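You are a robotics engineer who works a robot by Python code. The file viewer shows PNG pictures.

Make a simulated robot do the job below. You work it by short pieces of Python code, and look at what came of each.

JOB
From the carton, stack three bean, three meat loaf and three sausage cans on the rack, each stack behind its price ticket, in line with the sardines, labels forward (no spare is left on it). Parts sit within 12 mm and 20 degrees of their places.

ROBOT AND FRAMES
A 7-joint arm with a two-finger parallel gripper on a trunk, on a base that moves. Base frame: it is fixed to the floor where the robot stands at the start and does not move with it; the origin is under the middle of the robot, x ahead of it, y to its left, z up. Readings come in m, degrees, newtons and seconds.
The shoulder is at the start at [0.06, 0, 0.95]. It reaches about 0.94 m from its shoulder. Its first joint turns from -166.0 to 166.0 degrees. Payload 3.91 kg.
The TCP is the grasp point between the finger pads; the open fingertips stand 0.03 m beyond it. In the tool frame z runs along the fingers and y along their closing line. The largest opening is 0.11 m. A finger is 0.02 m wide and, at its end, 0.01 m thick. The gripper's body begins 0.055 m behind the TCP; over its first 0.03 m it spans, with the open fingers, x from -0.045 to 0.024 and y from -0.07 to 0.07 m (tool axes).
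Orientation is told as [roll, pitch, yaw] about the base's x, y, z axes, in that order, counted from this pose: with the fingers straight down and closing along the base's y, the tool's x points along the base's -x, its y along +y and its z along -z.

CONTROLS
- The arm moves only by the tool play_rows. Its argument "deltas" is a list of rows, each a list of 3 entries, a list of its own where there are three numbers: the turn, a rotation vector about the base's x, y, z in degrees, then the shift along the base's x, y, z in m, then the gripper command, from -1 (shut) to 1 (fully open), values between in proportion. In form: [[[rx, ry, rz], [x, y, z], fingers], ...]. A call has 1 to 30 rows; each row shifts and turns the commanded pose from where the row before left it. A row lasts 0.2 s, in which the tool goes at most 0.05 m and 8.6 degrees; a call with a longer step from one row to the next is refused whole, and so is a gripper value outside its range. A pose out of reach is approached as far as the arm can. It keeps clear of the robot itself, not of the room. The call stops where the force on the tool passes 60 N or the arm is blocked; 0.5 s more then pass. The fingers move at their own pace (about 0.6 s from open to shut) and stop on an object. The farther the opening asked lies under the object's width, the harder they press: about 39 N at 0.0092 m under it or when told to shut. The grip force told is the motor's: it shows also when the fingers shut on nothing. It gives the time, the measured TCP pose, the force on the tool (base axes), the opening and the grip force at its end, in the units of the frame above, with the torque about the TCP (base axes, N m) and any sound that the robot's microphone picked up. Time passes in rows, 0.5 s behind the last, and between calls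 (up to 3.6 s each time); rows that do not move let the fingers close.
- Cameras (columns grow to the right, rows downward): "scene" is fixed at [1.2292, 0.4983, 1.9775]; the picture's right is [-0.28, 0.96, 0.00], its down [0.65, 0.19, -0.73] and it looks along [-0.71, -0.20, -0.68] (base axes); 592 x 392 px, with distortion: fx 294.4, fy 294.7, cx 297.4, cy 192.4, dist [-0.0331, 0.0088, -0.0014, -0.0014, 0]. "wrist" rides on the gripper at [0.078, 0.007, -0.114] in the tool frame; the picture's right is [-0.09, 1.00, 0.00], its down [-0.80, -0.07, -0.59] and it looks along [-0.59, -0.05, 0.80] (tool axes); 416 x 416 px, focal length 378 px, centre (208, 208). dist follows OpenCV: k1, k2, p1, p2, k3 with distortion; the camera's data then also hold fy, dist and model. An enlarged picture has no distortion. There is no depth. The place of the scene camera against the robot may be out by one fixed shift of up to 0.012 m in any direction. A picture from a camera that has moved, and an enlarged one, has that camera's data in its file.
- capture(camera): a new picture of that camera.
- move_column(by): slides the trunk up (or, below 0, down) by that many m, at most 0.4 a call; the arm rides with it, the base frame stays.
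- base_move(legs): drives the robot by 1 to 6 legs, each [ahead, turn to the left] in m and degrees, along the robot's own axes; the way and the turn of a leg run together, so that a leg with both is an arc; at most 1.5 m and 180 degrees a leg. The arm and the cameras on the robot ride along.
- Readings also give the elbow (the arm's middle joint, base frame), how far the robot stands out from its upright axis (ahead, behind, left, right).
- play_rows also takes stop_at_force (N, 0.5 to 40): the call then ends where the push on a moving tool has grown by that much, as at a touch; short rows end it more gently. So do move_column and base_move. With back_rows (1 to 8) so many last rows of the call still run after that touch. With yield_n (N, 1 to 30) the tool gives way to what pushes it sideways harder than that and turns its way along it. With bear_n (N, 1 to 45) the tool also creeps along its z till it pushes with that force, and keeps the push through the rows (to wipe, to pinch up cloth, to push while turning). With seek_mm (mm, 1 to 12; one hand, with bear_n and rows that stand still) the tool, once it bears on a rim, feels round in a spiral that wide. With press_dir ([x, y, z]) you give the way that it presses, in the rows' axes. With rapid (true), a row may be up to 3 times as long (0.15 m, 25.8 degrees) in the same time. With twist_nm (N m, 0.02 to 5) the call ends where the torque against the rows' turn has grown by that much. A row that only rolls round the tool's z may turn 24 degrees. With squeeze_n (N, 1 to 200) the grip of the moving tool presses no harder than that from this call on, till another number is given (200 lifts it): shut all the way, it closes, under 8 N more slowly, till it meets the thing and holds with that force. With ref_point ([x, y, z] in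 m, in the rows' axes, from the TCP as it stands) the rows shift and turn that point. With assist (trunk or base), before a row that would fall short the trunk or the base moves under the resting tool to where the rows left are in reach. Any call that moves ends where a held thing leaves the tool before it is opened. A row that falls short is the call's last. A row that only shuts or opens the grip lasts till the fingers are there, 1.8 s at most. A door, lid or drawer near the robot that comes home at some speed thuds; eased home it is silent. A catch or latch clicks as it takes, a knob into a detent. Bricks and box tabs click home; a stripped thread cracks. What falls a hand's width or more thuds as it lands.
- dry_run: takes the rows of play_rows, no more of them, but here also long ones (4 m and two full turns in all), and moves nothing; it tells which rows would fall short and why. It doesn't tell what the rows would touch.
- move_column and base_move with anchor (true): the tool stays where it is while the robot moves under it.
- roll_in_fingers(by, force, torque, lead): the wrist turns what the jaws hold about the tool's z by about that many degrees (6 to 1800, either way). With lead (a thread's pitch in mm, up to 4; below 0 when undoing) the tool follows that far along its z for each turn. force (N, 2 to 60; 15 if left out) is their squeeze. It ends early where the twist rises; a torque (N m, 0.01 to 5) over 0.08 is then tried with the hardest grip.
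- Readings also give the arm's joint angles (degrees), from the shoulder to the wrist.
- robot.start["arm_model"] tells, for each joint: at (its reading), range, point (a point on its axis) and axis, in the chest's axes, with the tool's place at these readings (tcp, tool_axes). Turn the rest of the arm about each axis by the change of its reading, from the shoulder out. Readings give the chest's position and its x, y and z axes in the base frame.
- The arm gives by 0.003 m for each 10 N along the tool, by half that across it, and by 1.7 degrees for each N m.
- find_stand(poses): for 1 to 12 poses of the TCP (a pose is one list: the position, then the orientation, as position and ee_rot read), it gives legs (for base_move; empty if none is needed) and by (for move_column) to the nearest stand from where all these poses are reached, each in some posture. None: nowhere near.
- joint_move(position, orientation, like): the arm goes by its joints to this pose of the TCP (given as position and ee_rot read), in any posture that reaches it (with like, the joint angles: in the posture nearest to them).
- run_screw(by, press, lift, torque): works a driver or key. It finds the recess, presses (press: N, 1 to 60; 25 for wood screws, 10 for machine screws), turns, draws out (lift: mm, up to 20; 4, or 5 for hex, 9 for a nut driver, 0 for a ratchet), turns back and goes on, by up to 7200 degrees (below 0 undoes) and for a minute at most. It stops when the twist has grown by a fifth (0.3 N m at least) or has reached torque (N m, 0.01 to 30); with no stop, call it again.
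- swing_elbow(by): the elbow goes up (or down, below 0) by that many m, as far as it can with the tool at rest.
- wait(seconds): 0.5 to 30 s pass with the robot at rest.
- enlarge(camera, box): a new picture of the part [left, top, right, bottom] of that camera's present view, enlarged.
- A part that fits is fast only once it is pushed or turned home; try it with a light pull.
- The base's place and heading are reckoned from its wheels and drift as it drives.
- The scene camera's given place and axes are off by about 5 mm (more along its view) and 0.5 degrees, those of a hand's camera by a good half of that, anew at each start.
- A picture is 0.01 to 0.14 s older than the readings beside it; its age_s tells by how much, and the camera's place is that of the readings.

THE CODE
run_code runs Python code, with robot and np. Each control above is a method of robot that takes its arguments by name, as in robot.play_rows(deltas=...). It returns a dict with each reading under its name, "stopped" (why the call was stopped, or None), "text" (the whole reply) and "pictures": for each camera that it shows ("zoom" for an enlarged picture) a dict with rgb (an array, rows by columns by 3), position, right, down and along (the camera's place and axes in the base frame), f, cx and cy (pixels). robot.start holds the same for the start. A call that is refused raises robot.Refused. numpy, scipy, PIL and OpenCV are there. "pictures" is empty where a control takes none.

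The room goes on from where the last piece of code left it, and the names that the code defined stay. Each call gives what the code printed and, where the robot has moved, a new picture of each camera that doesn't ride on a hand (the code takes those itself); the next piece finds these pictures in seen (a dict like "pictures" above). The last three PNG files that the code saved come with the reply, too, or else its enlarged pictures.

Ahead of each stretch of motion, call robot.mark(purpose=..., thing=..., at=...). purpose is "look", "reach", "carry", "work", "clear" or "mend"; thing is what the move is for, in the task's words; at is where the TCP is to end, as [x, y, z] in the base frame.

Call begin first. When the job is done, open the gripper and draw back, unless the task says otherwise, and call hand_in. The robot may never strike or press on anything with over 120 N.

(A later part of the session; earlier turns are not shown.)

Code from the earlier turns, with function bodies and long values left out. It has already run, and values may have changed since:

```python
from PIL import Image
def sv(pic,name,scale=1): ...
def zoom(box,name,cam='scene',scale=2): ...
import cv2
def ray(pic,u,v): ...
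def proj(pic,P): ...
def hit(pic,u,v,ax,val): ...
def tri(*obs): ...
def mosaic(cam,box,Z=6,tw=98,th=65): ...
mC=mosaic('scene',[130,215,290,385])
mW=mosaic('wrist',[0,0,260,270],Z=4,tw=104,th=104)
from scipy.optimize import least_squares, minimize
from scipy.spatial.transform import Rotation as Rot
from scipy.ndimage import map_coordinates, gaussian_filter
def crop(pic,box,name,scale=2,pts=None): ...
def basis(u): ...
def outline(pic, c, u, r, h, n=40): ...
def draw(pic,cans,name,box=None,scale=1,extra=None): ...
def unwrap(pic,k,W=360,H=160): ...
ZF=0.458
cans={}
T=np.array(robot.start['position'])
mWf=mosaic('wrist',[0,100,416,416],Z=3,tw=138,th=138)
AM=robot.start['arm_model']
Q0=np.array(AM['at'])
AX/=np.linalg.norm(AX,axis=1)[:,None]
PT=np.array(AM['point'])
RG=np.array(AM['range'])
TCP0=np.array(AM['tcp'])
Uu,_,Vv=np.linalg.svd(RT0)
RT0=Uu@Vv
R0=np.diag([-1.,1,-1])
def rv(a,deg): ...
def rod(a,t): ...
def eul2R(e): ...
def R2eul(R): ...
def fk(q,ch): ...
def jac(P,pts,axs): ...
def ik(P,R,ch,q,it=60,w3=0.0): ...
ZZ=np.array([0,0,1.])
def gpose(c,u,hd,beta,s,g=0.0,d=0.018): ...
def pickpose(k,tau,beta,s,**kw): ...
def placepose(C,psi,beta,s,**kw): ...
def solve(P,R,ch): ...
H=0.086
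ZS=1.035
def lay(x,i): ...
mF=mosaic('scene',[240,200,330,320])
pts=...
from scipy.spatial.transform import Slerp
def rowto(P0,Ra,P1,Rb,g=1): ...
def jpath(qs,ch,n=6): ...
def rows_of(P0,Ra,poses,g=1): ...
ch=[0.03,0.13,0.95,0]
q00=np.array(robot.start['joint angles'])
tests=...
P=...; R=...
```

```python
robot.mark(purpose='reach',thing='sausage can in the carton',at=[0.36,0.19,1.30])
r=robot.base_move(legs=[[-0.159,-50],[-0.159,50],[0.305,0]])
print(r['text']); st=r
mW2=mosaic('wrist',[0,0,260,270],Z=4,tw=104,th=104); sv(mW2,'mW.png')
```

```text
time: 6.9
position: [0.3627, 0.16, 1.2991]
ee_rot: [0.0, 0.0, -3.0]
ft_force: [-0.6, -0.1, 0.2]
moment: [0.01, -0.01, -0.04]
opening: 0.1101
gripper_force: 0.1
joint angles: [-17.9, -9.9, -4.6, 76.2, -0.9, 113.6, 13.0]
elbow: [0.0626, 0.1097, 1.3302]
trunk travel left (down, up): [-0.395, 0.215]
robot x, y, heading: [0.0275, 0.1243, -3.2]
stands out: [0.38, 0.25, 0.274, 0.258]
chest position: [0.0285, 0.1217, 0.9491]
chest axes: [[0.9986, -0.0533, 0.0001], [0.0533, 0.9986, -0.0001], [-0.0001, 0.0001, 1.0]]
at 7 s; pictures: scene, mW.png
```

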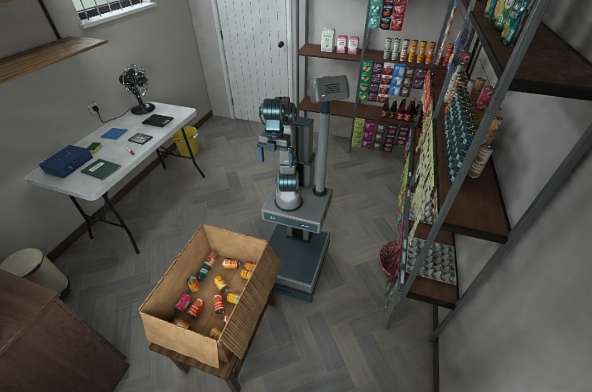

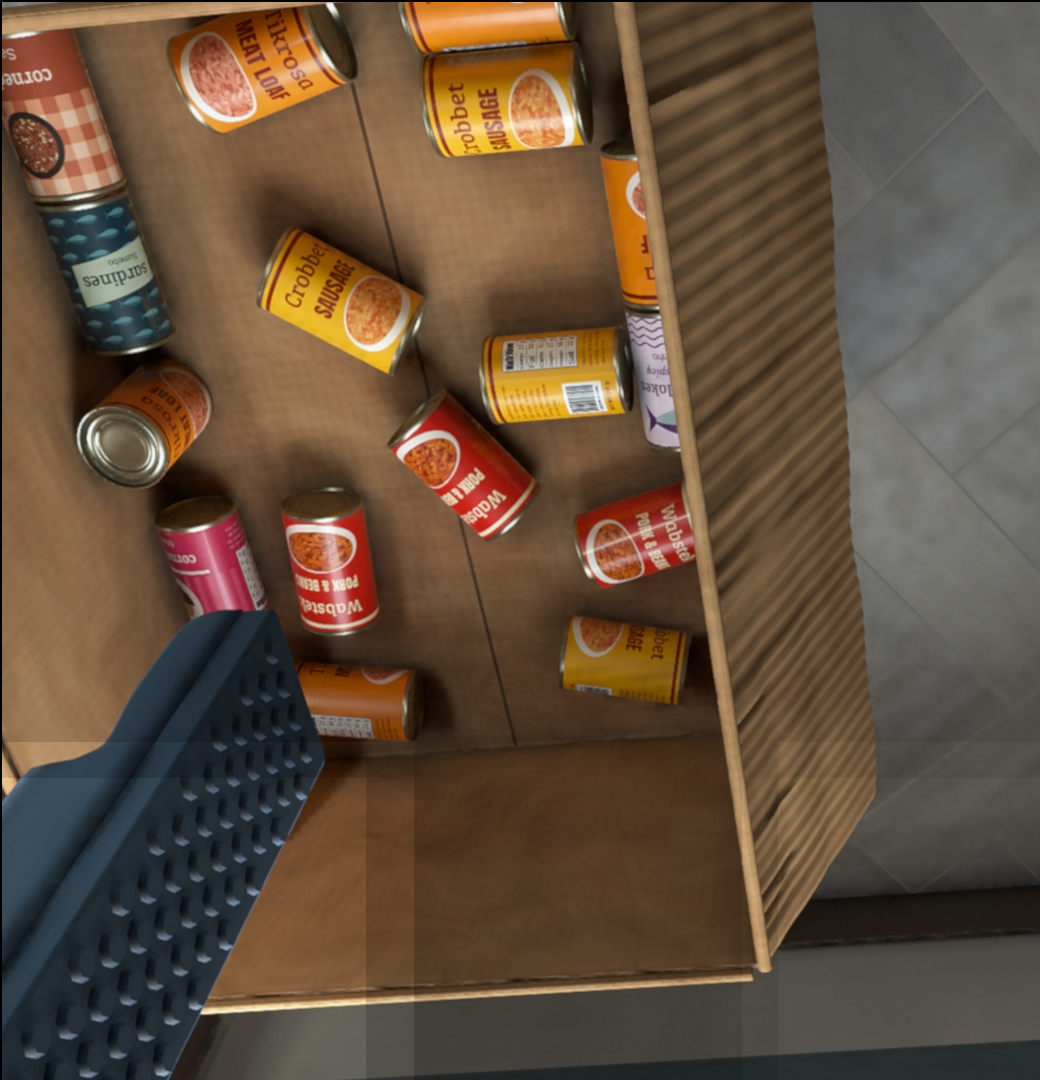

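```python
def grad(pic,sig=1.2):
    key=('g',sig)
    if key not in pic:
        lab=cv2.cvtColor(np.asarray(pic['rgb']).astype(np.uint8),cv2.COLOR_RGB2LAB).astype(np.float32)
        pic[key]=np.stack([gaussian_filter(lab[...,i],sig) for i in range(3)],-1)*[.6,1.3,1.3]
    return pic[key]
def edgesearch(pic,P,N,rng):
    L=grad(pic); uv=proj(pic,P); n=proj(pic,P+N*1e-3)-uv; n/=np.linalg.norm(n,axis=1)[:,None]+1e-9
    s=np.arange(-rng-1,rng+1.01,.5); S=uv[:,None]+s[None,:,None]*n[:,None]
    V=np.stack([map_coordinates(L[...,i],[S[...,1],S[...,0]],order=1,mode='nearest') for i in range(3)],-1)
    G=np.linalg.norm(V[:,2:]-V[:,:-2],axis=-1); ss=s[1:-1]; G=G*np.exp(-.5*(ss/(rng*1.2))**2)
    j=G.argmax(1); ok=(uv[:,0]>3)&(uv[:,1]>3)&(uv[:,0]<L.shape[1]-3)&(uv[:,1]<L.shape[0]-3)
    return uv+ss[j][:,None]*n,n,G.max(1)*ok
def fitlying(pic,k,rngs=(10,6,3,3),free_size=False):
    z=k['c'][2]; x=np.array([k['c'][0],k['c'][1],np.arctan2(k['u'][1],k['u'][0]),k['r'],k['h']]); stand=abs(k['u'][2])>.9
    def mk(x): return dict(c=np.array([x[0],x[1],z]),u=ZZ if stand else np.array([np.cos(x[2]),np.sin(x[2]),0]),r=x[3] if free_size else k['r'],h=x[4] if free_size else k['h'])
    for rng in rngs:
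        m=mk(x);P,N=outline(pic,m['c'],m['u'],m['r'],m['h']); tg,n,w=edgesearch(pic,P,N,rng); w=np.sqrt(np.clip(w/4,0,1))
        def res(x):
            m=mk(x);return ((proj(pic,outline(pic,m['c'],m['u'],m['r'],m['h'])[0])-tg)*n).sum(1)*w
        x=least_squares(res,x,loss='soft_l1',f_scale=.7,x_scale=[1e-3,1e-3,1e-2,1e-3,1e-3]).x
    return mk(x)
sift=cv2.SIFT_create(4000)
def matches(a,b,ratio=.7):
    ka,da=sift.detectAndCompute(cv2.cvtColor(np.asarray(a['rgb']).astype(np.uint8),cv2.COLOR_RGB2GRAY),None);kb,db=sift.detectAndCompute(cv2.cvtColor(np.asarray(b['rgb']).astype(np.uint8),cv2.COLOR_RGB2GRAY),None)
    m=[x for x,y in cv2.BFMatcher().knnMatch(da,db,k=2) if x.distance<ratio*y.distance]
    return np.array([ka[x.queryIdx].pt for x in m]),np.array([kb[x.trainIdx].pt for x in m])
A,B=matches(mW,mW2); 
Pa=np.array([hit(mW,*a,2,.505) for a in A]);Pb=np.array([hit(mW2,*b,2,.505) for b in B]); d=Pb-Pa; med=np.median(d,0); ok=np.linalg.norm(d-med,axis=1)<.012
M,inl=cv2.estimateAffinePartial2D(Pa[ok,:2]*1000,Pb[ok,:2]*1000,ransacReprojThreshold=2); print(len(A),ok.sum(),inl.sum(),med,M,np.degrees(np.arctan2(M[1,0],M[0,0])))
old={}
for n in ['B1','B2','B3','S1','S2','S3','S4','M5','M4']:
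    k=dict(cans[n]);k['r']=.026;k['h']=.085; old[n]=fitlying(mW,k,free_size=True)
    k=dict(old[n]);k['c']=np.r_[M[:,:2]@k['c'][:2]+M[:,2]/1000,k['c'][2]]; k2=fitlying(mW2,k,free_size=True,rngs=(5,3,3))
    print(n,old[n]['c'],k2['c'],[round(np.degrees(np.arctan2(a['u'][1],a['u'][0])),1) for a in (old[n],k2)],[(round(2*a['r'],4),round(a['h'],4)) for a in (old[n],k2)])
```

```text
803 684 639 [-0.0037 -0.004   0.    ] [[ 0.998   0.011  -0.9781]
 [-0.011   0.998   1.2056]] -0.6306462109046446
B1 [ 0.6948 -0.2227  0.485 ] [ 0.6897 -0.2284  0.485 ] [np.float64(-9.9), np.float64(-10.2)] [(np.float64(0.0514), np.float64(0.0772)), (np.float64(0.0513), np.float64(0.0771))]
B2 [ 0.6392 -0.1158  0.485 ] [ 0.6355 -0.1211  0.485 ] [np.float64(32.2), np.float64(31.2)] [(np.float64(0.0518), np.float64(0.0801)), (np.float64(0.0517), np.float64(0.0797))]
B3 [ 0.7038 -0.0088  0.485 ] [ 0.701  -0.0148  0.485 ] [np.float64(101.0), np.float64(100.6)] [(np.float64(0.0514), np.float64(0.0727)), (np.float64(0.0511), np.float64(0.0744))]
S1 [ 0.5295 -0.1591  0.485 ] [ 0.5251 -0.1636  0.485 ] [np.float64(-127.8), np.float64(-128.3)] [(np.float64(0.0518), np.float64(0.0796)), (np.float64(0.0517), np.float64(0.0778))]
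S2 [ 0.4322 -0.0302  0.485 ] [ 0.43   -0.0326  0.485 ] [np.float64(-92.6), np.float64(-93.4)] [(np.float64(0.0531), np.float64(0.0803)), (np.float64(0.0533), np.float64(0.0816))]
S3 [ 0.5907 -0.0411  0.485 ] [ 0.5879 -0.0474  0.485 ] [np.float64(-92.7), np.float64(-93.4)] [(np.float64(0.0518), np.float64(0.0785)), (np.float64(0.0518), np.float64(0.0752))]
S4 [ 0.7972 -0.0411  0.485 ] [ 0.7936 -0.049   0.485 ] [np.float64(72.6), np.float64(71.9)] [(np.float64(0.0512), np.float64(0.0789)), (np.float64(0.0511), np.float64(0.0794))]
M5 [ 0.8046 -0.2454  0.485 ] [ 0.7991 -0.2512  0.485 ] [np.float64(-102.9), np.float64(-103.7)] [(np.float64(0.0513), np.float64(0.0801)), (np.float64(0.0511), np.float64(0.0756))]
M4 [ 0.5815 -0.2988  0.5005] [ 0.5761 -0.3039  0.5005] [np.float64(0.0), np.float64(0.0)] [(np.float64(0.0519), np.float64(0.0815)), (np.float64(0.0521), np.float64(0.0788))]
at 7 s; pictures: none, as the robot has not moved
```

```python
ROD=rv(ZZ,-0.63); TOD=np.array([-.002,.0014,0])
def o2n(P): return ROD@np.array(P)+TOD
def o2npic(p):
    q={k:v for k,v in p.items()}; q['position']=o2n(p['position'])
    for k in ('right','down','along'): q[k]=ROD@np.array(p[k])
    return q
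for n in cans:
    k=cans[n]; src=old.get(n,k); cans[n]=dict(c=o2n(k['c']*.5+src['c']*.5),u=ROD@src['u'],r=.0263,h=.085)
cans['M2']['c']=cans['S2']['c']+[-.053,0.002,0]
def lying(px,ang): return dict(c=o2n(hit(mW,*px,2,.485)),u=np.array([np.cos(np.radians(ang)),np.sin(np.radians(ang)),0]),r=.0263,h=.086)
cans['pink']=lying((353,574),-4);cans['sard']=lying((277,280),-3);cans['corn']=lying((240,118),-3);cans['tuna']=lying((836,400),-3)
for nm,px,z in [('rim n+',(880,35),.735),('rim f+',(897,988),.735),('rim f-',(280,1003),.735),('rim n-',(2,62),.735),('rim -',(5,262),.735),('fl f-',(378,765),.458),('fl f+',(888,747),.458)]: print(nm,o2n(hit(mW,*px,2,z)))
print('new view',hit(mW2,617,10,2,.735),hit(mW2,757,962,2,.735))
for n,k in cans.items(): print(n,k['c'],round(np.degrees(np.arctan2(k['u'][1],k['u'][0])),1))
```

```text
rim n+ [0.357  0.0704 0.735 ]
rim f+ [0.8736 0.0381 0.735 ]
rim f- [ 0.8482 -0.3384  0.735 ]
rim n- [ 0.3308 -0.2859  0.735 ]
rim - [ 0.407  -0.3183  0.735 ]
fl f- [ 0.8584 -0.3488  0.458 ]
fl f+ [0.8811 0.04   0.458 ]
new view [0.3656 0.073  0.735 ] [0.8704 0.0423 0.735 ]
B1 [ 0.6918 -0.2293  0.485 ] -10.5
B2 [ 0.6367 -0.1206  0.485 ] 31.6
B3 [ 0.7016 -0.0135  0.485 ] 100.3
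S1 [ 0.5256 -0.1632  0.485 ] -128.5
S2 [ 0.4301 -0.0339  0.485 ] -93.3
S3 [ 0.5885 -0.0458  0.485 ] -93.3
S4 [ 0.7949 -0.0478  0.485 ] 72.0
M1 [ 0.392  -0.1613  0.485 ] 100.3
M3 [0.51  0.035 0.485] -3.6
M5 [ 0.8001 -0.2517  0.485 ] -103.6
M4 [ 0.5753 -0.3037  0.5005] 0.0
M2 [ 0.3771 -0.0319  0.485 ] -93.5
pink [ 0.6866 -0.3104  0.485 ] -4.0
sard [ 0.4908 -0.2994  0.485 ] -3.0
corn [ 0.4011 -0.2916  0.485 ] -3.0
tuna [0.5987 0.0287 0.485 ] -3.0
at 7 s; pictures: none, as the robot has not moved
```

```python
def sdbox(P,c,half,yaw=0):
    Q=(P-np.array(c))@rv(ZZ,yaw); d=np.abs(Q)-np.array(half)
    return np.linalg.norm(np.maximum(d,0),axis=1)+np.minimum(d.max(1),0)
def sdcyl(P,k):
    v=P-k['c'];t=v@k['u'];rr=np.linalg.norm(v-t[:,None]*k['u'],axis=1); d=np.stack([rr-k['r'],np.abs(t)-k['h']/2],1)
    return np.linalg.norm(np.maximum(d,0),axis=1)+np.minimum(d.max(1),0)
CC=np.array([.604,-.134,0]);CY=-3.5;RC=rv(ZZ,CY)
boxes={}
def setcarton():
    boxes['floor']=(CC+[0,0,ZF-.05],[.32,.22,.05],CY)
    for nm,o,hf in [('wall+y',[0,.19+.012],[.28,.012]),('wall-y',[0,-.19-.012],[.28,.012]),('wall+x',[.26+.012,0],[.012,.21]),('wall-x',[-.26-.012,0],[.012,.21])]:
        boxes[nm]=(CC+RC@np.r_[o,0]+[0,0,.6],[hf[0],hf[1],.14],CY)
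setcarton()
boxes['shelf']=([-.25,.985,ZS-.02],[.545,.148,.02],-2)
boxes['post']=([.287,.845,1.0],[.014,.014,1.0],-2)
boxes['upper']=([-.25,.985,1.65],[.545,.155,.05],-2)
boxes['sachets']=([-.25,.84,.8],[.32,.025,.24],-2)
for i in range(5): 
    n=2 if i==0 else 3
    cans['sd%d'%i]=dict(c=np.array([.005-.058*i,.94+.002*i,ZS+n*.044]),u=ZZ,r=.027,h=.088*n)
def gridbox(x,y,z,st=.008):
    g=[np.linspace(a,b,max(2,int(np.ceil((b-a)/st))+1)) for a,b in (x,y,z)]
    G=np.stack(np.meshgrid(*g,indexing='ij'),-1); m=np.zeros(G.shape[:3],bool); m[[0,-1]]=1;m[:,[0,-1]]=1;m[:,:,[0,-1]]=1
    return G[m]
_hb={}
def handpts(w):
    w=round(w,4)
    if w not in _hb:
        parts={}
        f=np.vstack([gridbox((-.01,.01),(w/2,w/2+.01),(.005,.03),.004),gridbox((-.01,.01),(w/2,w/2+.0145),(-.045,.005),.005),gridbox((-.014,.014),(w/2,w/2+.015),(-.07,-.045))])
        parts['f+']=(f,0);parts['f-']=(f*[1,-1,1],0)
        parts['body']=(np.vstack([gridbox((-.025,.025),(-.058,.058),(-.105,-.055)),gridbox((-.045,-.024),(-.018,.018),(-.095,-.055))]),0)
        parts['neck']=(np.array([[0,0,z] for z in (-.125,-.14,-.16,-.18)]),.042)
        parts['cam']=(np.array([[.085,.007,-.124],[.06,.007,-.125]]),.023)
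        _hb[w]=parts
    return _hb[w]
def clear(P,R,w,q=None,held=None,skip=(),top=3):
    parts={k:(P+v@R.T,r_) for k,(v,r_) in handpts(w).items()}
    if q is not None:
        _,_,pts,axs=fk(q,CH)
        parts['j6']=(np.array([pts[5]+axs[5]*t for t in (-.02,0,.02)]),.052)
        parts['fore']=(np.array([pts[4]+(pts[5]-pts[4])*t for t in np.linspace(-.3,1,10)]),.05)
        parts['upper']=(np.array([pts[1]+(pts[3]-pts[1])*t for t in np.linspace(.2,1,8)]),.065)
    else: parts['j6']=((P-R[:,2]*.205)[None],.065)
    if held is not None:
        u,a,b=basis(held['u']); th=np.linspace(0,2*np.pi,24,endpoint=False); ring=np.cos(th)[:,None]*a+np.sin(th)[:,None]*b
        parts['held']=(P+np.vstack([held['c']+ring*held['r']+u*t*held['h'] for t in (-.5,-.25,0,.25,.5)])@R.T,0)
    out=[]
    for pn,(X,r_) in parts.items():
        for on,b in boxes.items():
            if on not in skip: out.append((sdbox(X,*b).min()-r_,pn,on))
        for on,k in cans.items():
            if on not in skip and np.linalg.norm(k['c']-P)<.5: out.append((sdcyl(X,k).min()-r_,pn,on))
    out.sort(); return [(round(float(d),4),a,b) for d,a,b in out[:top]]
def upd(r):
    global st,CH,TP,TR,TQ
    st=r; TP=np.array(r['position']);TR=eul2R(r['ee_rot']);TQ=np.array(r['joint angles'])
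    cx_=r['chest axes']; CH=[*r['chest position'],np.degrees(np.arctan2(cx_[1][0],cx_[0][0]))]
upd(st); print(CH,fk(TQ,CH)[0],TP)
def resample(poses,sp=.046,sa=8.0,ease=True):
    # poses: dense list incl. start; even rows under the limits, eased at both ends
    Ps=np.array([p for p,_ in poses]);Rs=Rot.from_matrix(np.array([r for _,r in poses]))
    d=np.maximum(np.linalg.norm(np.diff(Ps,axis=0),axis=1)/sp,np.degrees((Rs[1:]*Rs[:-1].inv()).magnitude())/sa)+1e-9
    s=np.r_[0,np.cumsum(d)]; L=s[-1]
    n=1
    while True:
        w=np.ones(n)
        if ease and n>=3: w[0]=.6;w[-1]=.4
        if ease and n>=6: w[-2]=.75
        if w.sum()>=L: break
        n+=1
    t=np.minimum(np.cumsum(w)/w.sum()*L,L); sl=Slerp(s,Rs)
    return [(np.array([np.interp(x,s,Ps[:,i]) for i in range(3)]),sl(x).as_matrix()) for x in t]
def line(a,b,n=12):
    sl=Slerp([0,1],Rot.from_matrix([a[1],b[1]])); return [(a[0]*(1-t)+b[0]*t,sl(t).as_matrix()) for t in np.linspace(0,1,n+1)[1:]]
def smooth(poses,it=6):
    Ps=np.array([p for p,_ in poses]);Rs=Rot.from_matrix(np.array([r for _,r in poses]))
    for _ in range(it):
        Ps[1:-1]=.5*Ps[1:-1]+.25*(Ps[2:]+Ps[:-2])
        m=Rs[1:-1]; v=.25*((Rs[2:]*m.inv()).as_rotvec()+(Rs[:-2]*m.inv()).as_rotvec()); Rs=Rot.concatenate([Rs[0],Rot.from_rotvec(v)*m,Rs[-1]])
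    return list(zip(Ps,Rs.as_matrix()))
def check(path,w,held=None,skip=(),q=None,verbose=False):
    q=TQ.copy() if q is None else q; worst={}; qs=[]
    for i,(P,R) in enumerate(path):
        q,e=ik(P,R,CH,q,w3=.02,it=15); qs.append(q)
        c=clear(P,R,w[i] if np.ndim(w) else w,q,held,skip,top=4)
        if verbose or e>2e-3: print(i,P.round(3),q.round().astype(int),round(e,4),c[:2])
        for d,a,b in c:
            if d<worst.get((a,b),(9,0))[0]: worst[(a,b)]=(d,i)
    qs=np.array(qs)
    print('n',len(path),'q end',q.round().astype(int),'max dq',np.abs(np.diff(qs,axis=0)).max().round() if len(qs)>1 else 0,'clear',sorted([(v[0],v[1],*k) for k,v in worst.items()])[:5]); return q
def gcmd(w): return float(np.clip(w/.11*2-1,-1,1))
CMD=[None]
def mkrows(path,w):
    P0,Ra=TP,TR; rows=[]
    for i,(P,R) in enumerate(path):
        ww=w[i] if np.ndim(w) else w
        rows.append(rowto(P0,Ra,P,R,gcmd(ww)));P0,Ra=P,R
    return rows
def brief(r): print('t',r['time'],'stop',r['stopped'],'pos',r['position'],r['ee_rot'],'F',r['ft_force'],'M',r['moment'],'open',r['opening'],r['gripper_force'],'q',r['joint angles'],'chest z',r['chest position'][2])
def run(path,w,**kw):
    rows=mkrows(path,w)
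    for i in range(0,len(rows),30):
        r=robot.play_rows(deltas=rows[i:i+30],**kw); upd(r); brief(r)
        if r['stopped']: print(r['text']); break
    print('err',(TP-path[-1][0]).round(4),np.degrees(Rot.from_matrix(TR@path[-1][1].T).as_rotvec()).round(2))
    return r
def back(pose,d,up=0): return (pose[0]-pose[1][:,2]*d+ZZ*up,pose[1])
G=pickpose(cans['S1'],0,25,-1); pre=back(G,.05,.12)
qp=[q for q in solve(*pre,CH) if q[5]>0][0]; print(qp.round())
mid=back(G,.05,.30); qm=ik(*mid,CH,qp)[0]
path=resample(smooth([(TP,TR)]+jpath([TQ,qm],CH,24)+line(mid,pre,6)))
check(path,.08,verbose=True); print(clear(*G,.08,skip=['S1']))
print(robot.dry_run(deltas=mkrows(path,.08)[:30])['text'])
```

```text
[0.0285, 0.1217, 0.9491, np.float64(3.0552473287060846)] [0.357  0.1959 1.3002] [0.3627 0.16   1.2991]
[49. 54.  0. 98. 41. 39. 47.]
0 [0.381 0.171 1.284] [-14  -8  -7  78   0 111  15] 0.0 [(0.3144, 'upper', 'wall-x'), (0.3169, 'upper', 'wall+y')]
1 [0.414 0.177 1.256] [-12  -5  -7  79   3 106  19] 0.0 [(0.3117, 'upper', 'wall-x'), (0.3141, 'upper', 'wall+y')]
2 [0.444 0.167 1.228] [ -9  -2  -8  81   6 102  22] 0.0 [(0.3089, 'upper', 'wall-x'), (0.3114, 'upper', 'wall+y')]
3 [0.47  0.151 1.201] [-5  1 -9 83  8 99 25] 0.0 [(0.3062, 'upper', 'wall-x'), (0.3086, 'upper', 'wall+y')]
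4 [0.492 0.131 1.174] [-1  4 -9 84 11 95 28] 0.0 [(0.3035, 'upper', 'wall-x'), (0.3059, 'upper', 'wall+y')]
5 [0.511 0.11  1.147] [  2   7 -10  85  13  92  30] 0.0 [(0.3007, 'upper', 'wall-x'), (0.3031, 'upper', 'wall+y')]
6 [0.527 0.086 1.121] [  6   9 -10  87  15  88  33] 0.0 [(0.2979, 'upper', 'wall-x'), (0.3003, 'upper', 'wall+y')]
7 [0.539 0.062 1.094] [ 10  12 -10  88  18  85  36] 0.0 [(0.2952, 'upper', 'wall-x'), (0.2975, 'upper', 'wall+y')]
8 [0.548 0.036 1.068] [ 13  14 -10  89  20  82  38] 0.0 [(0.2922, 'f-', 'wall+y'), (0.2925, 'upper', 'wall-x')]
9 [0.554 0.01  1.041] [ 17  17 -10  91  22  79  41] 0.0 [(0.2707, 'f-', 'wall+y'), (0.2787, 'f+', 'wall+y')]
10 [ 0.557 -0.017  1.015] [ 21  19 -10  92  24  76  43] 0.0 [(0.252, 'f-', 'wall+y'), (0.2583, 'f+', 'wall+y')]
11 [ 0.557 -0.044  0.989] [ 24  21 -10  93  26  73  46] 0.0 [(0.2354, 'f-', 'wall+y'), (0.243, 'f+', 'wall+y')]
12 [ 0.554 -0.071  0.963] [28 24 -9 94 28 70 48] 0.0 [(0.222, 'f-', 'wall+y'), (0.2318, 'f+', 'wall+y')]
13 [ 0.548 -0.097  0.938] [31 26 -9 95 30 67 50] 0.0 [(0.2127, 'f-', 'wall+y'), (0.2245, 'f-', 'wall-x')]
14 [ 0.54  -0.123  0.912] [34 28 -9 97 31 64 53] 0.0 [(0.2029, 'f-', 'wall-x'), (0.2076, 'f-', 'wall+y')]
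15 [ 0.529 -0.148  0.882] [37 31 -9 98 33 61 55] 0.0 [(0.1792, 'f-', 'wall-x'), (0.1919, 'f+', 'wall-y')]
16 [ 0.517 -0.169  0.846] [41 34 -9 99 36 57 56] 0.0 [(0.1483, 'f+', 'wall-y'), (0.1537, 'f-', 'wall-x')]
17 [ 0.511 -0.181  0.805] [ 43  38  -7 100  38  53  55] 0.0 [(0.1159, 'f+', 'wall-y'), (0.1211, 'body', 'wall-y')]
18 [ 0.508 -0.185  0.761] [ 45  43  -6 100  40  48  52] 0.0 [(0.087, 'body', 'wall-y'), (0.0943, 'f+', 'wall-y')]
19 [ 0.508 -0.186  0.717] [ 46  48  -4 100  42  44  49] 0.0 [(0.0635, 'body', 'wall-y'), (0.0745, 'f+', 'wall-y')]
20 [ 0.508 -0.186  0.684] [47 52 -2 99 43 41 47] 0.0 [(0.0518, 'body', 'wall-y'), (0.0641, 'neck', 'wall-y')]
21 [ 0.508 -0.186  0.667] [48 54 -2 98 43 40 46] 0.0 [(0.0457, 'body', 'wall-y'), (0.0557, 'neck', 'wall-y')]
n 22 q end [48 54 -2 98 43 40 46] max dq 5.0 clear [(0.0457, 21, 'body', 'wall-y'), (0.0557, 21, 'neck', 'wall-y'), (0.0663, 20, 'f+', 'wall-y'), (0.0694, 21, 'j6', 'wall-y'), (0.0943, 19, 'body', 'wall-x')]
[(0.0119, 'f+', 'floor'), (0.0119, 'f-', 'floor'), (0.0138, 'j6', 'wall-y')]
every row is in reach
at 7 s; pictures: scene
```

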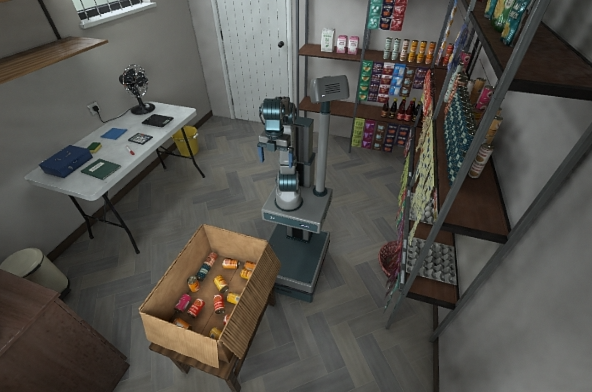

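```python
def upd(r):
    global st,CH,TP,TR,TQ
    st=r; TP=np.array(r['position']);TR=eul2R(r['ee_rot']);TQ=np.array(r['joint angles'])
    cx_=r['chest axes']; CH=[*r['chest position'],np.degrees(np.arctan2(cx_[0][1],cx_[0][0]))]
upd(st); print(fk(TQ,CH)[0],TP)
G=pickpose(cans['S1'],0,22,-1,g=.006); pre=back(G,.05,.07)
qp=[q for q in solve(*pre,CH) if q[5]>0][0]
mid=back(G,.05,.28); qm=ik(*mid,CH,qp)[0]
path=resample(smooth([(TP,TR)]+jpath([TQ,qm],CH,24)+line(mid,pre,6)))
check(path,.08); print(clear(*G,.08,skip=['S1']))
robot.mark(purpose='reach',thing='sausage can',at=G[0].tolist())
run(path,np.linspace(.11,.08,len(path)))
def wr(Z=2.5):
    n=int(416/Z)
    m=mosaic('wrist',[0,0,416,275],Z=Z,tw=n,th=n); m['TP']=TP.copy();m['TR']=TR.copy(); return m
w1=wr(); draw(w1,[cans[n] for n in ('S1','B2','S3','M1','S2')],'a.png')
```

```text
[0.363  0.1605 1.3002] [0.3627 0.16   1.2991]
n 22 q end [42 59  0 97 42 34 46] max dq 5.0 clear [(0.0378, 21, 'j6', 'wall-y'), (0.0433, 21, 'neck', 'wall-y'), (0.0457, 21, 'fore', 'wall-y'), (0.0458, 20, 'body', 'wall-y'), (0.0666, 19, 'f+', 'wall-y')]
[(0.0121, 'f+', 'floor'), (0.0121, 'f-', 'floor'), (0.0176, 'j6', 'wall-y')]
t 12.1 stop None pos [0.5085, -0.1882, 0.6194] [-0.3, 22.1, -128.7] F [0.2, -0.2, -0.1] M [-0.01, -0.01, 0.02] open 0.0796 0.1 q [28.1, 60.7, -17.9, 97.1, 61.8, 43.8, 34.6] chest z 0.9493
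err [ 0.0025 -0.0003  0.0014] [ 0.25  0.16 -0.13]
at 12 s; pictures: scene, a.png
```

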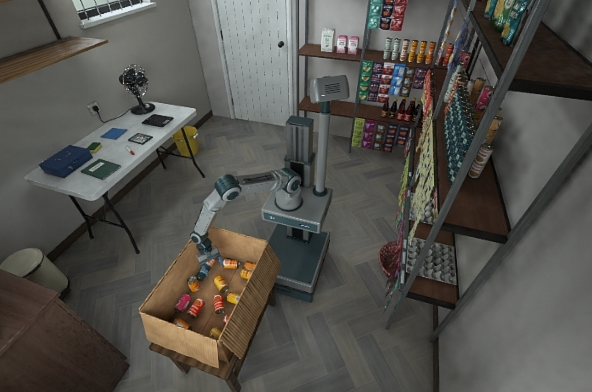

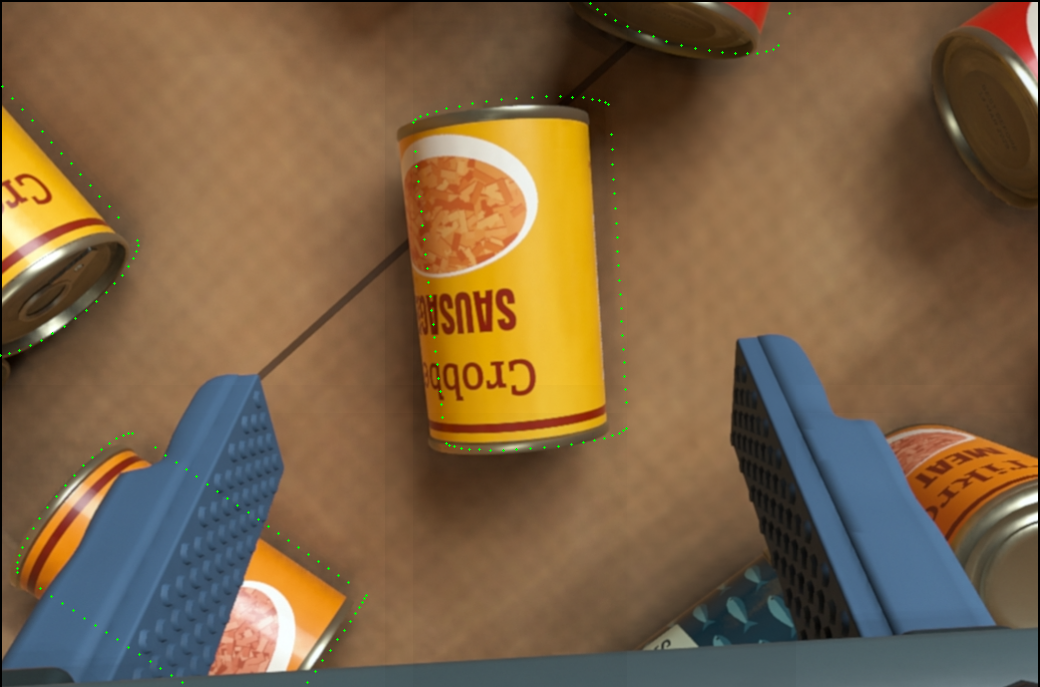

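```python
def camR(p): return np.stack([p['right'],p['down'],p['along']],1)
for pic,rd in ((mW,robot.start),(mW2,None),(w1,st)):
    if rd is None: P_,R_=np.array([0.3627,0.16,1.2991]),eul2R([0,0,-3.0])
    else: P_,R_=np.array(rd['position']),eul2R(rd['ee_rot'])
    print(R_.T@(pic['position']-P_),(R_.T@camR(pic)).T.ravel())
print(fk(TQ,CH)[0],TP,path[-1][0])
A1,B1_=matches(mW,mW2);A2,B2_=matches(mW2,w1,.75);A3,B3_=matches(mW,w1,.75);print(len(A2),len(A3))
for a,b in zip(A2,B2_):
    P,e=tri((mW2,*a),(w1,*b))
    if e[0]<.01 and .44<P[2]<.56: print(P,e[0],end=';')
```

```text
[ 0.0777  0.0066 -0.1155] [-0.0884  0.9961  0.0009 -0.7996 -0.0703 -0.5965 -0.594  -0.0535  0.8028]
[ 0.0783  0.0071 -0.1155] [-0.0895  0.9959 -0.0001 -0.8014 -0.0721 -0.5936 -0.5913 -0.0531  0.8047]
[ 0.0794  0.0059 -0.1143] [-0.0869  0.9962 -0.0018 -0.801  -0.071  -0.5943 -0.5922 -0.0502  0.8043]
[ 0.5086 -0.187   0.6191] [ 0.5085 -0.1882  0.6194] [ 0.506  -0.1879  0.618 ]
105 108
[ 0.4995 -0.2654  0.5024] 0.0007;[ 0.565  -0.259   0.5428] 0.0006;[ 0.5741 -0.2583  0.5519] 0.0005;[ 0.5679 -0.2588  0.5432] 0.0005;[ 0.5661 -0.2583  0.5416] 0.0005;[ 0.5688 -0.2569  0.548 ] 0.0005;[ 0.5684 -0.2582  0.5425] 0.0005;[ 0.5781 -0.2612  0.5429] 0.0004;[ 0.5689 -0.2575  0.5377] 0.0002;[ 0.5725 -0.2628  0.5254] 0.0005;[ 0.5639 -0.2511  0.551 ] 0.0003;[ 0.585  -0.276   0.4959] 0.0;[ 0.4133 -0.1781  0.5135] 0.0057;[ 0.5192 -0.1999  0.5025] 0.0001;[ 0.5058 -0.1773  0.5201] 0.0007;[ 0.5058 -0.1773  0.5201] 0.0007;[ 0.5035 -0.1761  0.5197] 0.0008;[ 0.5094 -0.1754  0.5202] 0.0008;[ 0.5115 -0.1757  0.5211] 0.0011;[ 0.5115 -0.1757  0.5211] 0.0011;[ 0.4947 -0.1712  0.5138] 0.0005;[ 0.4947 -0.1712  0.5138] 0.0005;[ 0.4965 -0.1707  0.5149] 0.0007;[ 0.5086 -0.1736  0.5198] 0.0008;[ 0.5086 -0.1736  0.5198] 0.0008;[ 0.5077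 -0.1747  0.5256] 0.0045;[ 0.4964 -0.1687  0.5135] 0.0009;[ 0.4943 -0.1708  0.5005] 0.0007;[ 0.4979 -0.1668  0.5136] 0.0005;[ 0.4997 -0.1668  0.5146] 0.0008;[ 0.4943 -0.1688  0.4998] 0.0009;[ 0.496  -0.1666  0.4999] 0.0007;[ 0.496  -0.1666  0.4999] 0.0007;[ 0.4977 -0.1667  0.5005] 0.0007;[ 0.515  -0.1661  0.5198] 0.001;[ 0.5097 -0.1626  0.5175] 0.0011;[ 0.505  -0.159   0.5131] 0.0011;[ 0.5109 -0.1527  0.5423] 0.0024;[ 0.5113 -0.1666  0.4834] 0.0002;[ 0.5091 -0.1564  0.5149] 0.0011;[ 0.5055 -0.1557  0.512 ] 0.0011;[ 0.5138 -0.1554  0.5166] 0.0011;[ 0.6657 -0.2139  0.4855] 0.0086;[ 0.5065 -0.1514  0.511 ] 0.0012;[ 0.5065 -0.1514  0.511 ] 0.0012;[ 0.518  -0.1526  0.52  ] 0.0014;[ 0.5233 -0.152   0.5187] 0.0016;[ 0.5313 -0.1535  0.5189] 0.0016;[ 0.52   -0.1491  0.5161] 0.0014;[ 0.5222 -0.1491  0.5177] 0.0013;[ 0.515  -0.145   0.5125] 0.0014;[ 0.5228 -0.1444  0.5159] 0.0014;[ 0.5329 -0.1454  0.5181] 0.0017;[ 0.5236 -0.1408  0.5148] 0.0015;[ 0.53   -0.1413  0.5167] 0.0016;[ 0.5285 -0.1391  0.5161] 0.0016;[ 0.54   -0.1425  0.5177] 0.0018;[ 0.531  -0.1389  0.5169] 0.0017;[ 0.531  -0.1389  0.5169] 0.0017;[ 0.5304 -0.1357  0.5153] 0.0017;[ 0.5287 -0.1333  0.5139] 0.0016;[ 0.5376 -0.1346  0.5171] 0.0017;[ 0.5321 -0.1283  0.4993] 0.0005;
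at 12 s; pictures: none, as the robot has not moved
```

```python
TC0=np.array([.0783,.0067,-.1148]); RC0=np.array([[-.0883,.9961,-.0003],[-.8007,-.0711,-.5948],[-.5925,-.0522,.8039]]).T
Uu,_,Vv=np.linalg.svd(RC0);RC0=Uu@Vv
def toolof(pic):
    Uu,_,Vv=np.linalg.svd(camR(pic)); R=Uu@Vv@RC0.T; return np.array(pic['position'])-R@TC0,R
def withpose(pic,P,R,cal):
    Rc=R@Rot.from_rotvec(cal[3:6]).as_matrix()@RC0
    q=dict(pic); q.update(position=P+R@(TC0+cal[:3]),right=Rc[:,0],down=Rc[:,1],along=Rc[:,2]); return q
def rays(pic,U):
    d=np.array(pic['along'])+((U[:,0]-pic['cx'])/pic['f'])[:,None]*np.array(pic['right'])+((U[:,1]-pic['cy'])/pic['f'])[:,None]*np.array(pic['down']); return d/np.linalg.norm(d,axis=1)[:,None]
def epi(a,b,A,B):
    da,db=rays(a,A),rays(b,B); t=np.array(b['position'])-np.array(a['position']); n=np.cross(da,db); s=np.linalg.norm(n,axis=1)
    la=(np.cross(t,db)*n).sum(1)/s**2; lb=(np.cross(t,da)*n).sum(1)/s**2
    return (n@t)/s/np.sqrt(la**2+lb**2),np.array(a['position'])+da*la[:,None]
fing=[(mWf,.11,[(205,158),(243,270),(995,100),(981,222)]),(w1,.0796,[(259,375),(284,468),(737,339),(731,438)])]
views={'a':mW,'b':mW2,'c':w1}; prs=[('a','b',A1[::5],B1_[::5]),('b','c',A2,B2_),('a','c',A3,B3_)]
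def build(x):
    V={}
    for i,(n,p) in enumerate(views.items()):
        P,R=toolof(p); e=x[12+6*i:18+6*i]; P=P+e[:3];R=Rot.from_rotvec(e[3:]).as_matrix()@R
        if n=='a': Ro=rv(ZZ,-.63+np.degrees(x[8])); P=Ro@P+TOD+[x[6],x[7],0];R=Ro@R
        V[n]=withpose(p,P,R,x[:6])
    return V
x=np.zeros(30);V=build(x); keep=[]
for a,b,A_,B_ in prs:
    e,X=epi(V[a],V[b],A_,B_); ok=(np.abs(e)<.006)&(X[:,2]>.43)&(X[:,2]<.8); keep.append((a,b,A_[ok],B_[ok])); print(ok.sum())
def res(x):
    V=build(x);o=[]
    for a,b,A_,B_ in keep: o.append(epi(V[a],V[b],A_,B_)[0]/.0007)
    for pic,w,U in fing:
        q=withpose(pic,np.zeros(3),np.eye(3),x[:6]); hw=.01+x[9];z=.03+x[10];y=w/2+x[11]
        o.append((proj(q,np.array([[hw,-y,z],[-hw,-y,z],[hw,y,z],[-hw,y,z]]))-np.array(U)).ravel()/1.5)
    o+= [x[:3]/.003,x[3:6]/.005,x[6:8]/.004,x[8:9]/.005,x[9:12]/[.001,.0007,.001],(x[12:].reshape(-1,6)/[.0006,.0006,.0006,.001,.001,.001]).ravel()]
    return np.concatenate(o)
s=least_squares(res,x,loss='soft_l1',x_scale=.001); x=s.x; CAL=x[:6].copy()
print('cal',x[:3],np.degrees(x[3:6]),'odo',x[6:8],np.degrees(x[8]),'fing',x[9:12],x[12:].reshape(-1,6), s.cost)
print(np.sqrt(np.diag(np.linalg.inv(s.jac.T@s.jac)))[:12]); print(res(x)[-46:-30].round(1))
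V=build(x); X=epi(V['b'],V['c'],*keep[1][2:])[1]; near=np.linalg.norm(X[:,:2]-cans['S1']['c'][:2],axis=1)<.04; print(np.sort(X[near,2]).round(4))
```

```text
137
64
57
cal [0.0029 0.0037 0.0012] [ 0.0965  0.0475 -0.3835] odo [ 0.0017 -0.0004] -0.03411620810434151 fing [-0.0004 -0.0001  0.0005] [[ 0.     -0.     -0.0005  0.0001  0.0004 -0.    ]
 [-0.0001  0.      0.0004 -0.0001 -0.0004  0.    ]
 [ 0.     -0.      0.     -0.      0.0001 -0.0001]] 32.83805070206363
[0.0009 0.0003 0.0014 0.0012 0.0018 0.002  0.0013 0.0015 0.0016 0.0001
 0.0007 0.0005]
[ 0.1 -0.1  0.1 -0.1  0.3 -0.3 -0.1 -1.8 -0.4  0.   0.3  0.9 -0.2  0.5
 -0.1  0.5]
[0.469  0.4851 0.486  0.4863 0.4863 0.4867 0.4868 0.4875 0.4982 0.4982
 0.499  0.4999 0.4999 0.5001 0.5002 0.5002 0.5002 0.5011 0.5013 0.5018
 0.5022 0.5025 0.5033 0.5034 0.5034 0.5034 0.5039 0.5039 0.5043 0.5047
 0.5047 0.5048 0.5052 0.5053 0.5054 0.5055 0.5055 0.5055 0.5056 0.5056
 0.5056 0.5056 0.5058 0.5058 0.5065 0.5065 0.507  0.5299]
at 12 s; pictures: none, as the robot has not moved
```

```python
XB=x.copy(); V=build(XB); ROD=rv(ZZ,-.63+np.degrees(XB[8])); TOD=TOD+[XB[6],XB[7],0]
cA,cB,cC=V['a'],V['b'],V['c']
def wr(Z=2.5):
    n=int(416/Z)
    m=mosaic('wrist',[0,0,416,275],Z=Z,tw=n,th=n); P,R=toolof(m); m=withpose(m,P,R,CAL); m['TP']=P;m['TR']=R; return m
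cC['TP'],cC['TR']=toolof(w1)
def outline(pic,c,u,r,h,n=40):
    u,a,b=basis(u); v=np.array(pic['position'])-c; vp=v-u*(v@u); D=np.linalg.norm(vp); e1=vp/D; e2=np.cross(u,e1)
    al=np.arccos(min(r/D,1)); P=[];N=[]
    for s in (1,-1):
        nn=np.cos(al)*e1+s*np.sin(al)*e2
        for t in np.linspace(-.45,.45,n//2): P.append(c+nn*r+u*h*t);N.append(nn)
    for s in (1,-1):
        for th in np.linspace(-al+.35,al-.35,n//2):
            nn=np.cos(th)*e1+np.sin(th)*e2; P.append(c+nn*r+u*h/2*s);N.append(u*s)
    return np.array(P),np.array(N)
def edges(pic,k,rng,hl):
    P,N=outline(pic,k['c'],k['u'],k['r'],hl); L=grad(pic)*[.35,1,1]; uv=proj(pic,P)
    n=np.zeros_like(uv); nn=proj(pic,P+N*1e-3)-uv+ (np.arange(len(P))<40)[:,None]*0
    for j in range(4):
        sl=slice(20*j,20*j+20); t=np.gradient(uv[sl],axis=0); m=np.stack([t[:,1],-t[:,0]],1); m/=np.linalg.norm(m,axis=1)[:,None]; n[sl]=m*np.sign((m*nn[sl]).sum(1).mean())
    s=np.arange(-rng-1,rng+1.01,.5); S=uv[:,None]+s[None,:,None]*n[:,None]
    Vv=np.stack([map_coordinates(L[...,i],[S[...,1],S[...,0]],order=1,mode='nearest') for i in range(3)],-1)
    ch_=np.hypot(Vv[...,1]-128*1.3,Vv[...,2]-128*1.3)
    G=np.linalg.norm(Vv[:,2:]-Vv[:,:-2],axis=-1)*np.where(ch_[:,:-2]>ch_[:,2:],1,.3); ss=s[1:-1]; G=G*np.exp(-.5*(ss/(rng*1.2))**2)
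    j=G.argmax(1); ok=(uv[:,0]>4)&(uv[:,1]>4)&(uv[:,0]<L.shape[1]-4)&(uv[:,1]<L.shape[0]-4)
    if 'TP' in pic: ok&=~handmask(pic,P)
    return uv+ss[j][:,None]*n,n,np.sqrt(np.clip(G.max(1)*ok/4,0,1))
def handmask(pic,P,w=None):
    w=pic.get('w',st['opening']); o=(np.array(pic['position'])-pic['TP'])@pic['TR']; Q=(P-pic['TP'])@pic['TR']; m=np.zeros(len(P),bool)
    for c,hf in [([0,w/2+.0075,-.01],[.0112,.008,.041]),([0,-w/2-.0075,-.01],[.0112,.008,.041]),([0,0,-.08],[.0255,.08,.0255])]:
        d=Q-o; t1=(np.array(c)-hf-o)/d;t2=(np.array(c)+hf-o)/d; lo=np.minimum(t1,t2).max(1);hi=np.maximum(t1,t2).min(1); m|=(lo<hi)&(lo<1)&(hi>0)
    return m
HL=0.079;RL=.0259
def fitcan(pics,k,free='xya',rngs=(12,6,3,3),hl=None,rl=None,rep=True):
    x=dict(x=k['c'][0],y=k['c'][1],z=k['c'][2],a=0.,b=0.,r=rl or RL,h=hl or HL); u0=np.array(k['u']); side=np.cross(ZZ,u0) if abs(u0[2])<.9 else np.array([1.,0,0]); side/=np.linalg.norm(side); up=np.cross(u0,side)
    def mk(v):
        y=dict(x);y.update(zip(free,v)); u=u0+y['a']*side+y['b']*up; return dict(c=np.array([y['x'],y['y'],y['z']]),u=u/np.linalg.norm(u),r=y['r'],h=y['h'])
    v=np.array([x[f] for f in free])
    for rng in rngs:
        m=mk(v);E=[edges(p,m,rng,m['h']) for p in pics]
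        def res(v):
            m=mk(v);return np.concatenate([((proj(p,outline(p,m['c'],m['u'],m['r'],m['h'])[0])-tg)*n).sum(1)*w for p,(tg,n,w) in zip(pics,E)])
        s=least_squares(res,v,loss='cauchy',f_scale=1.0,x_scale=[.02 if f in 'ab' else .001 for f in free]);v=s.x
    m=mk(v)
    if rep: print('fit',m['c'],m['u'],'ang',round(np.degrees(np.arctan2(m['u'][1],m['u'][0])),1),'d',round(2*m['r'],4),'hl',round(m['h'],4),'med',np.median(np.abs(s.fun)).round(2))
    return m
k=dict(cans['S1']);k['c']=k['c']+[0,0,-.005]
k=fitcan([cC],k,rngs=(25,12,5)); k=fitcan([cA,cB,cC],k,free='xyzarh',rngs=(8,4,3)); draw(cC,[k],'a.png')
def showlabel(pic,k,name='b.png'):
    kk=dict(k);kk['h']=.085;kk['r']=RL
    im=np.ascontiguousarray(unwrap(pic,kk,W=1080,H=400))
    for x in range(0,1080,30): cv2.line(im,(x,385),(x,400),(0,255,0),1)
    for x in range(0,1080,90): cv2.line(im,(x,0),(x,400),(0,255,0),1);cv2.putText(im,str(x//3-180),(x+2,14),0,.5,(255,255,255))
    Image.fromarray(im).save(name)
showlabel(cC,k); kS1=k
```

```text
fit [ 0.5257 -0.1608  0.48  ] [-0.6165 -0.7873  0.    ] ang -128.1 d 0.0518 hl 0.079 med 0.55
fit [ 0.5258 -0.1607  0.4799] [-0.6158 -0.7879  0.    ] ang -128.0 d 0.0517 hl 0.0801 med 0.11
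at 12 s; pictures: a.png, b.png
```

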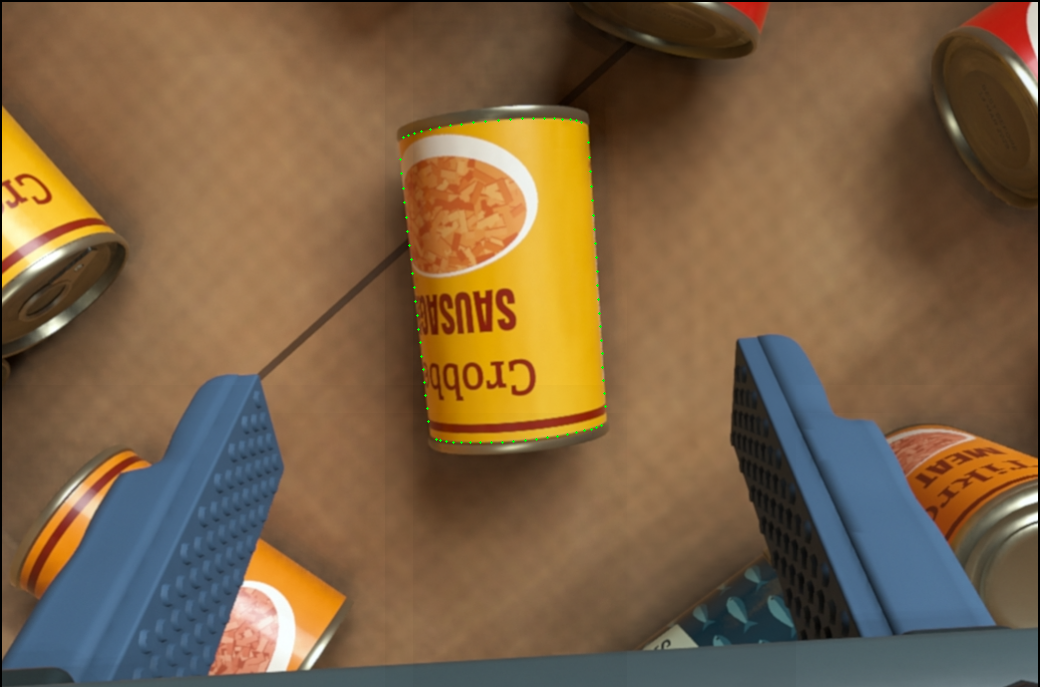

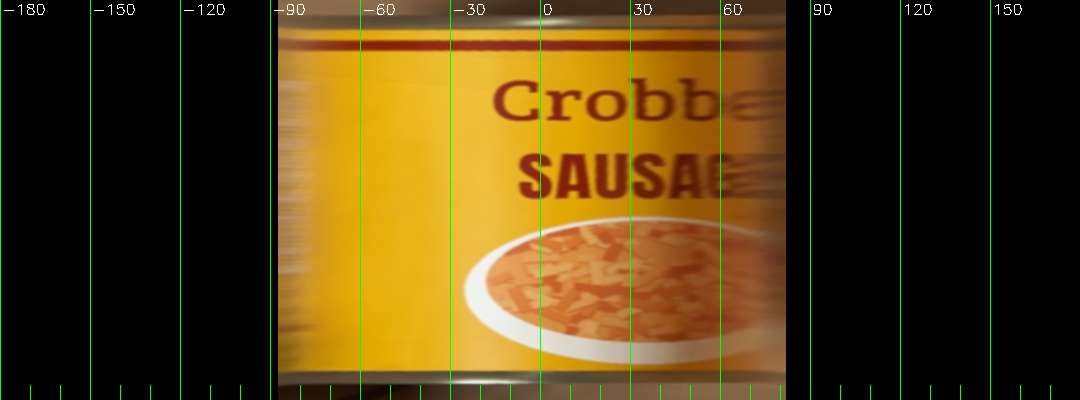

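```python
HL=.080;RL=.02585;ZF=.4535;H=.0862;ZC=.48; setcarton()
for n,k in cans.items():
    if n[:2]!='sd': k['c']=k['c']+[0.002,0.001,-.005];k['h']=H;k['r']=.0264
cans['S1']=dict(kS1,r=.0264,h=H)
def usecam(pic):
    global TP,TR
    print('reading-cam',(TP-pic['TP']).round(4)); TP,TR=pic['TP'].copy(),pic['TR'].copy()
usecam(cC)
G=pickpose(cans['S1'],0,22,-1,g=.005,d=.017)
path=resample(smooth([(TP,TR)]+line((TP,TR),back(G,.04,.005),8)+line(back(G,.04,.005),G,6),4),sp=.035)
check(path,.075,skip=['S1'])
path+= [G,G]; w=[.075]*(len(path)-2)+[0,0]
run(path,w)
def inhand(c_nom,u_nom,pic=None,name='a.png',rngs=(25,10,4,3)):
    pic=pic or wr(); pic['w']=st['opening']
    k=fitcan([pic],dict(c=c_nom,u=u_nom),free='xyzab',rngs=rngs); draw(pic,[k],name)
    hd=dict(c=pic['TR'].T@(k['c']-pic['TP']),u=pic['TR'].T@k['u'],r=.0264,h=H); print('in hand',hd['c'],hd['u'],'beta',np.degrees(np.arcsin(-hd['u'][2])).round(1))
    return pic,k,hd
pic,k,held=inhand(cans['S1']['c'],cans['S1']['u']); showlabel(pic,k)
```

```text
reading-cam [-0.0004 -0.0013  0.    ]
n 5 q end [34 76 -8 87 62 34 32] max dq 4.0 clear [(0.0106, 4, 'f+', 'floor'), (0.0106, 4, 'f-', 'floor'), (0.0211, 2, 'j6', 'wall-y'), (0.0239, 1, 'fore', 'wall-y'), (0.0371, 1, 'neck', 'wall-y')]
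t 14.5 stop None pos [0.5178, -0.1715, 0.4952] [0.2, 21.7, -127.9] F [-0.2, 0.3, -0.3] M [0.0, 0.02, 0.01] open 0.0516 38.7 q [30.0, 76.4, -12.6, 87.4, 68.2, 36.9, 28.7] chest z 0.9488
err [-0.001  -0.0019 -0.0004] [-0.35  0.04  0.04]
fit [ 0.5239 -0.1611  0.481 ] [-0.6159 -0.7878  0.0023] ang -128.0 d 0.0517 hl 0.08 med 0.02
in hand [ 0.0073 -0.0001  0.0189] [-0.9284 -0.0009 -0.3716] beta 21.8
at 15 s; pictures: scene, a.png, b.png
```

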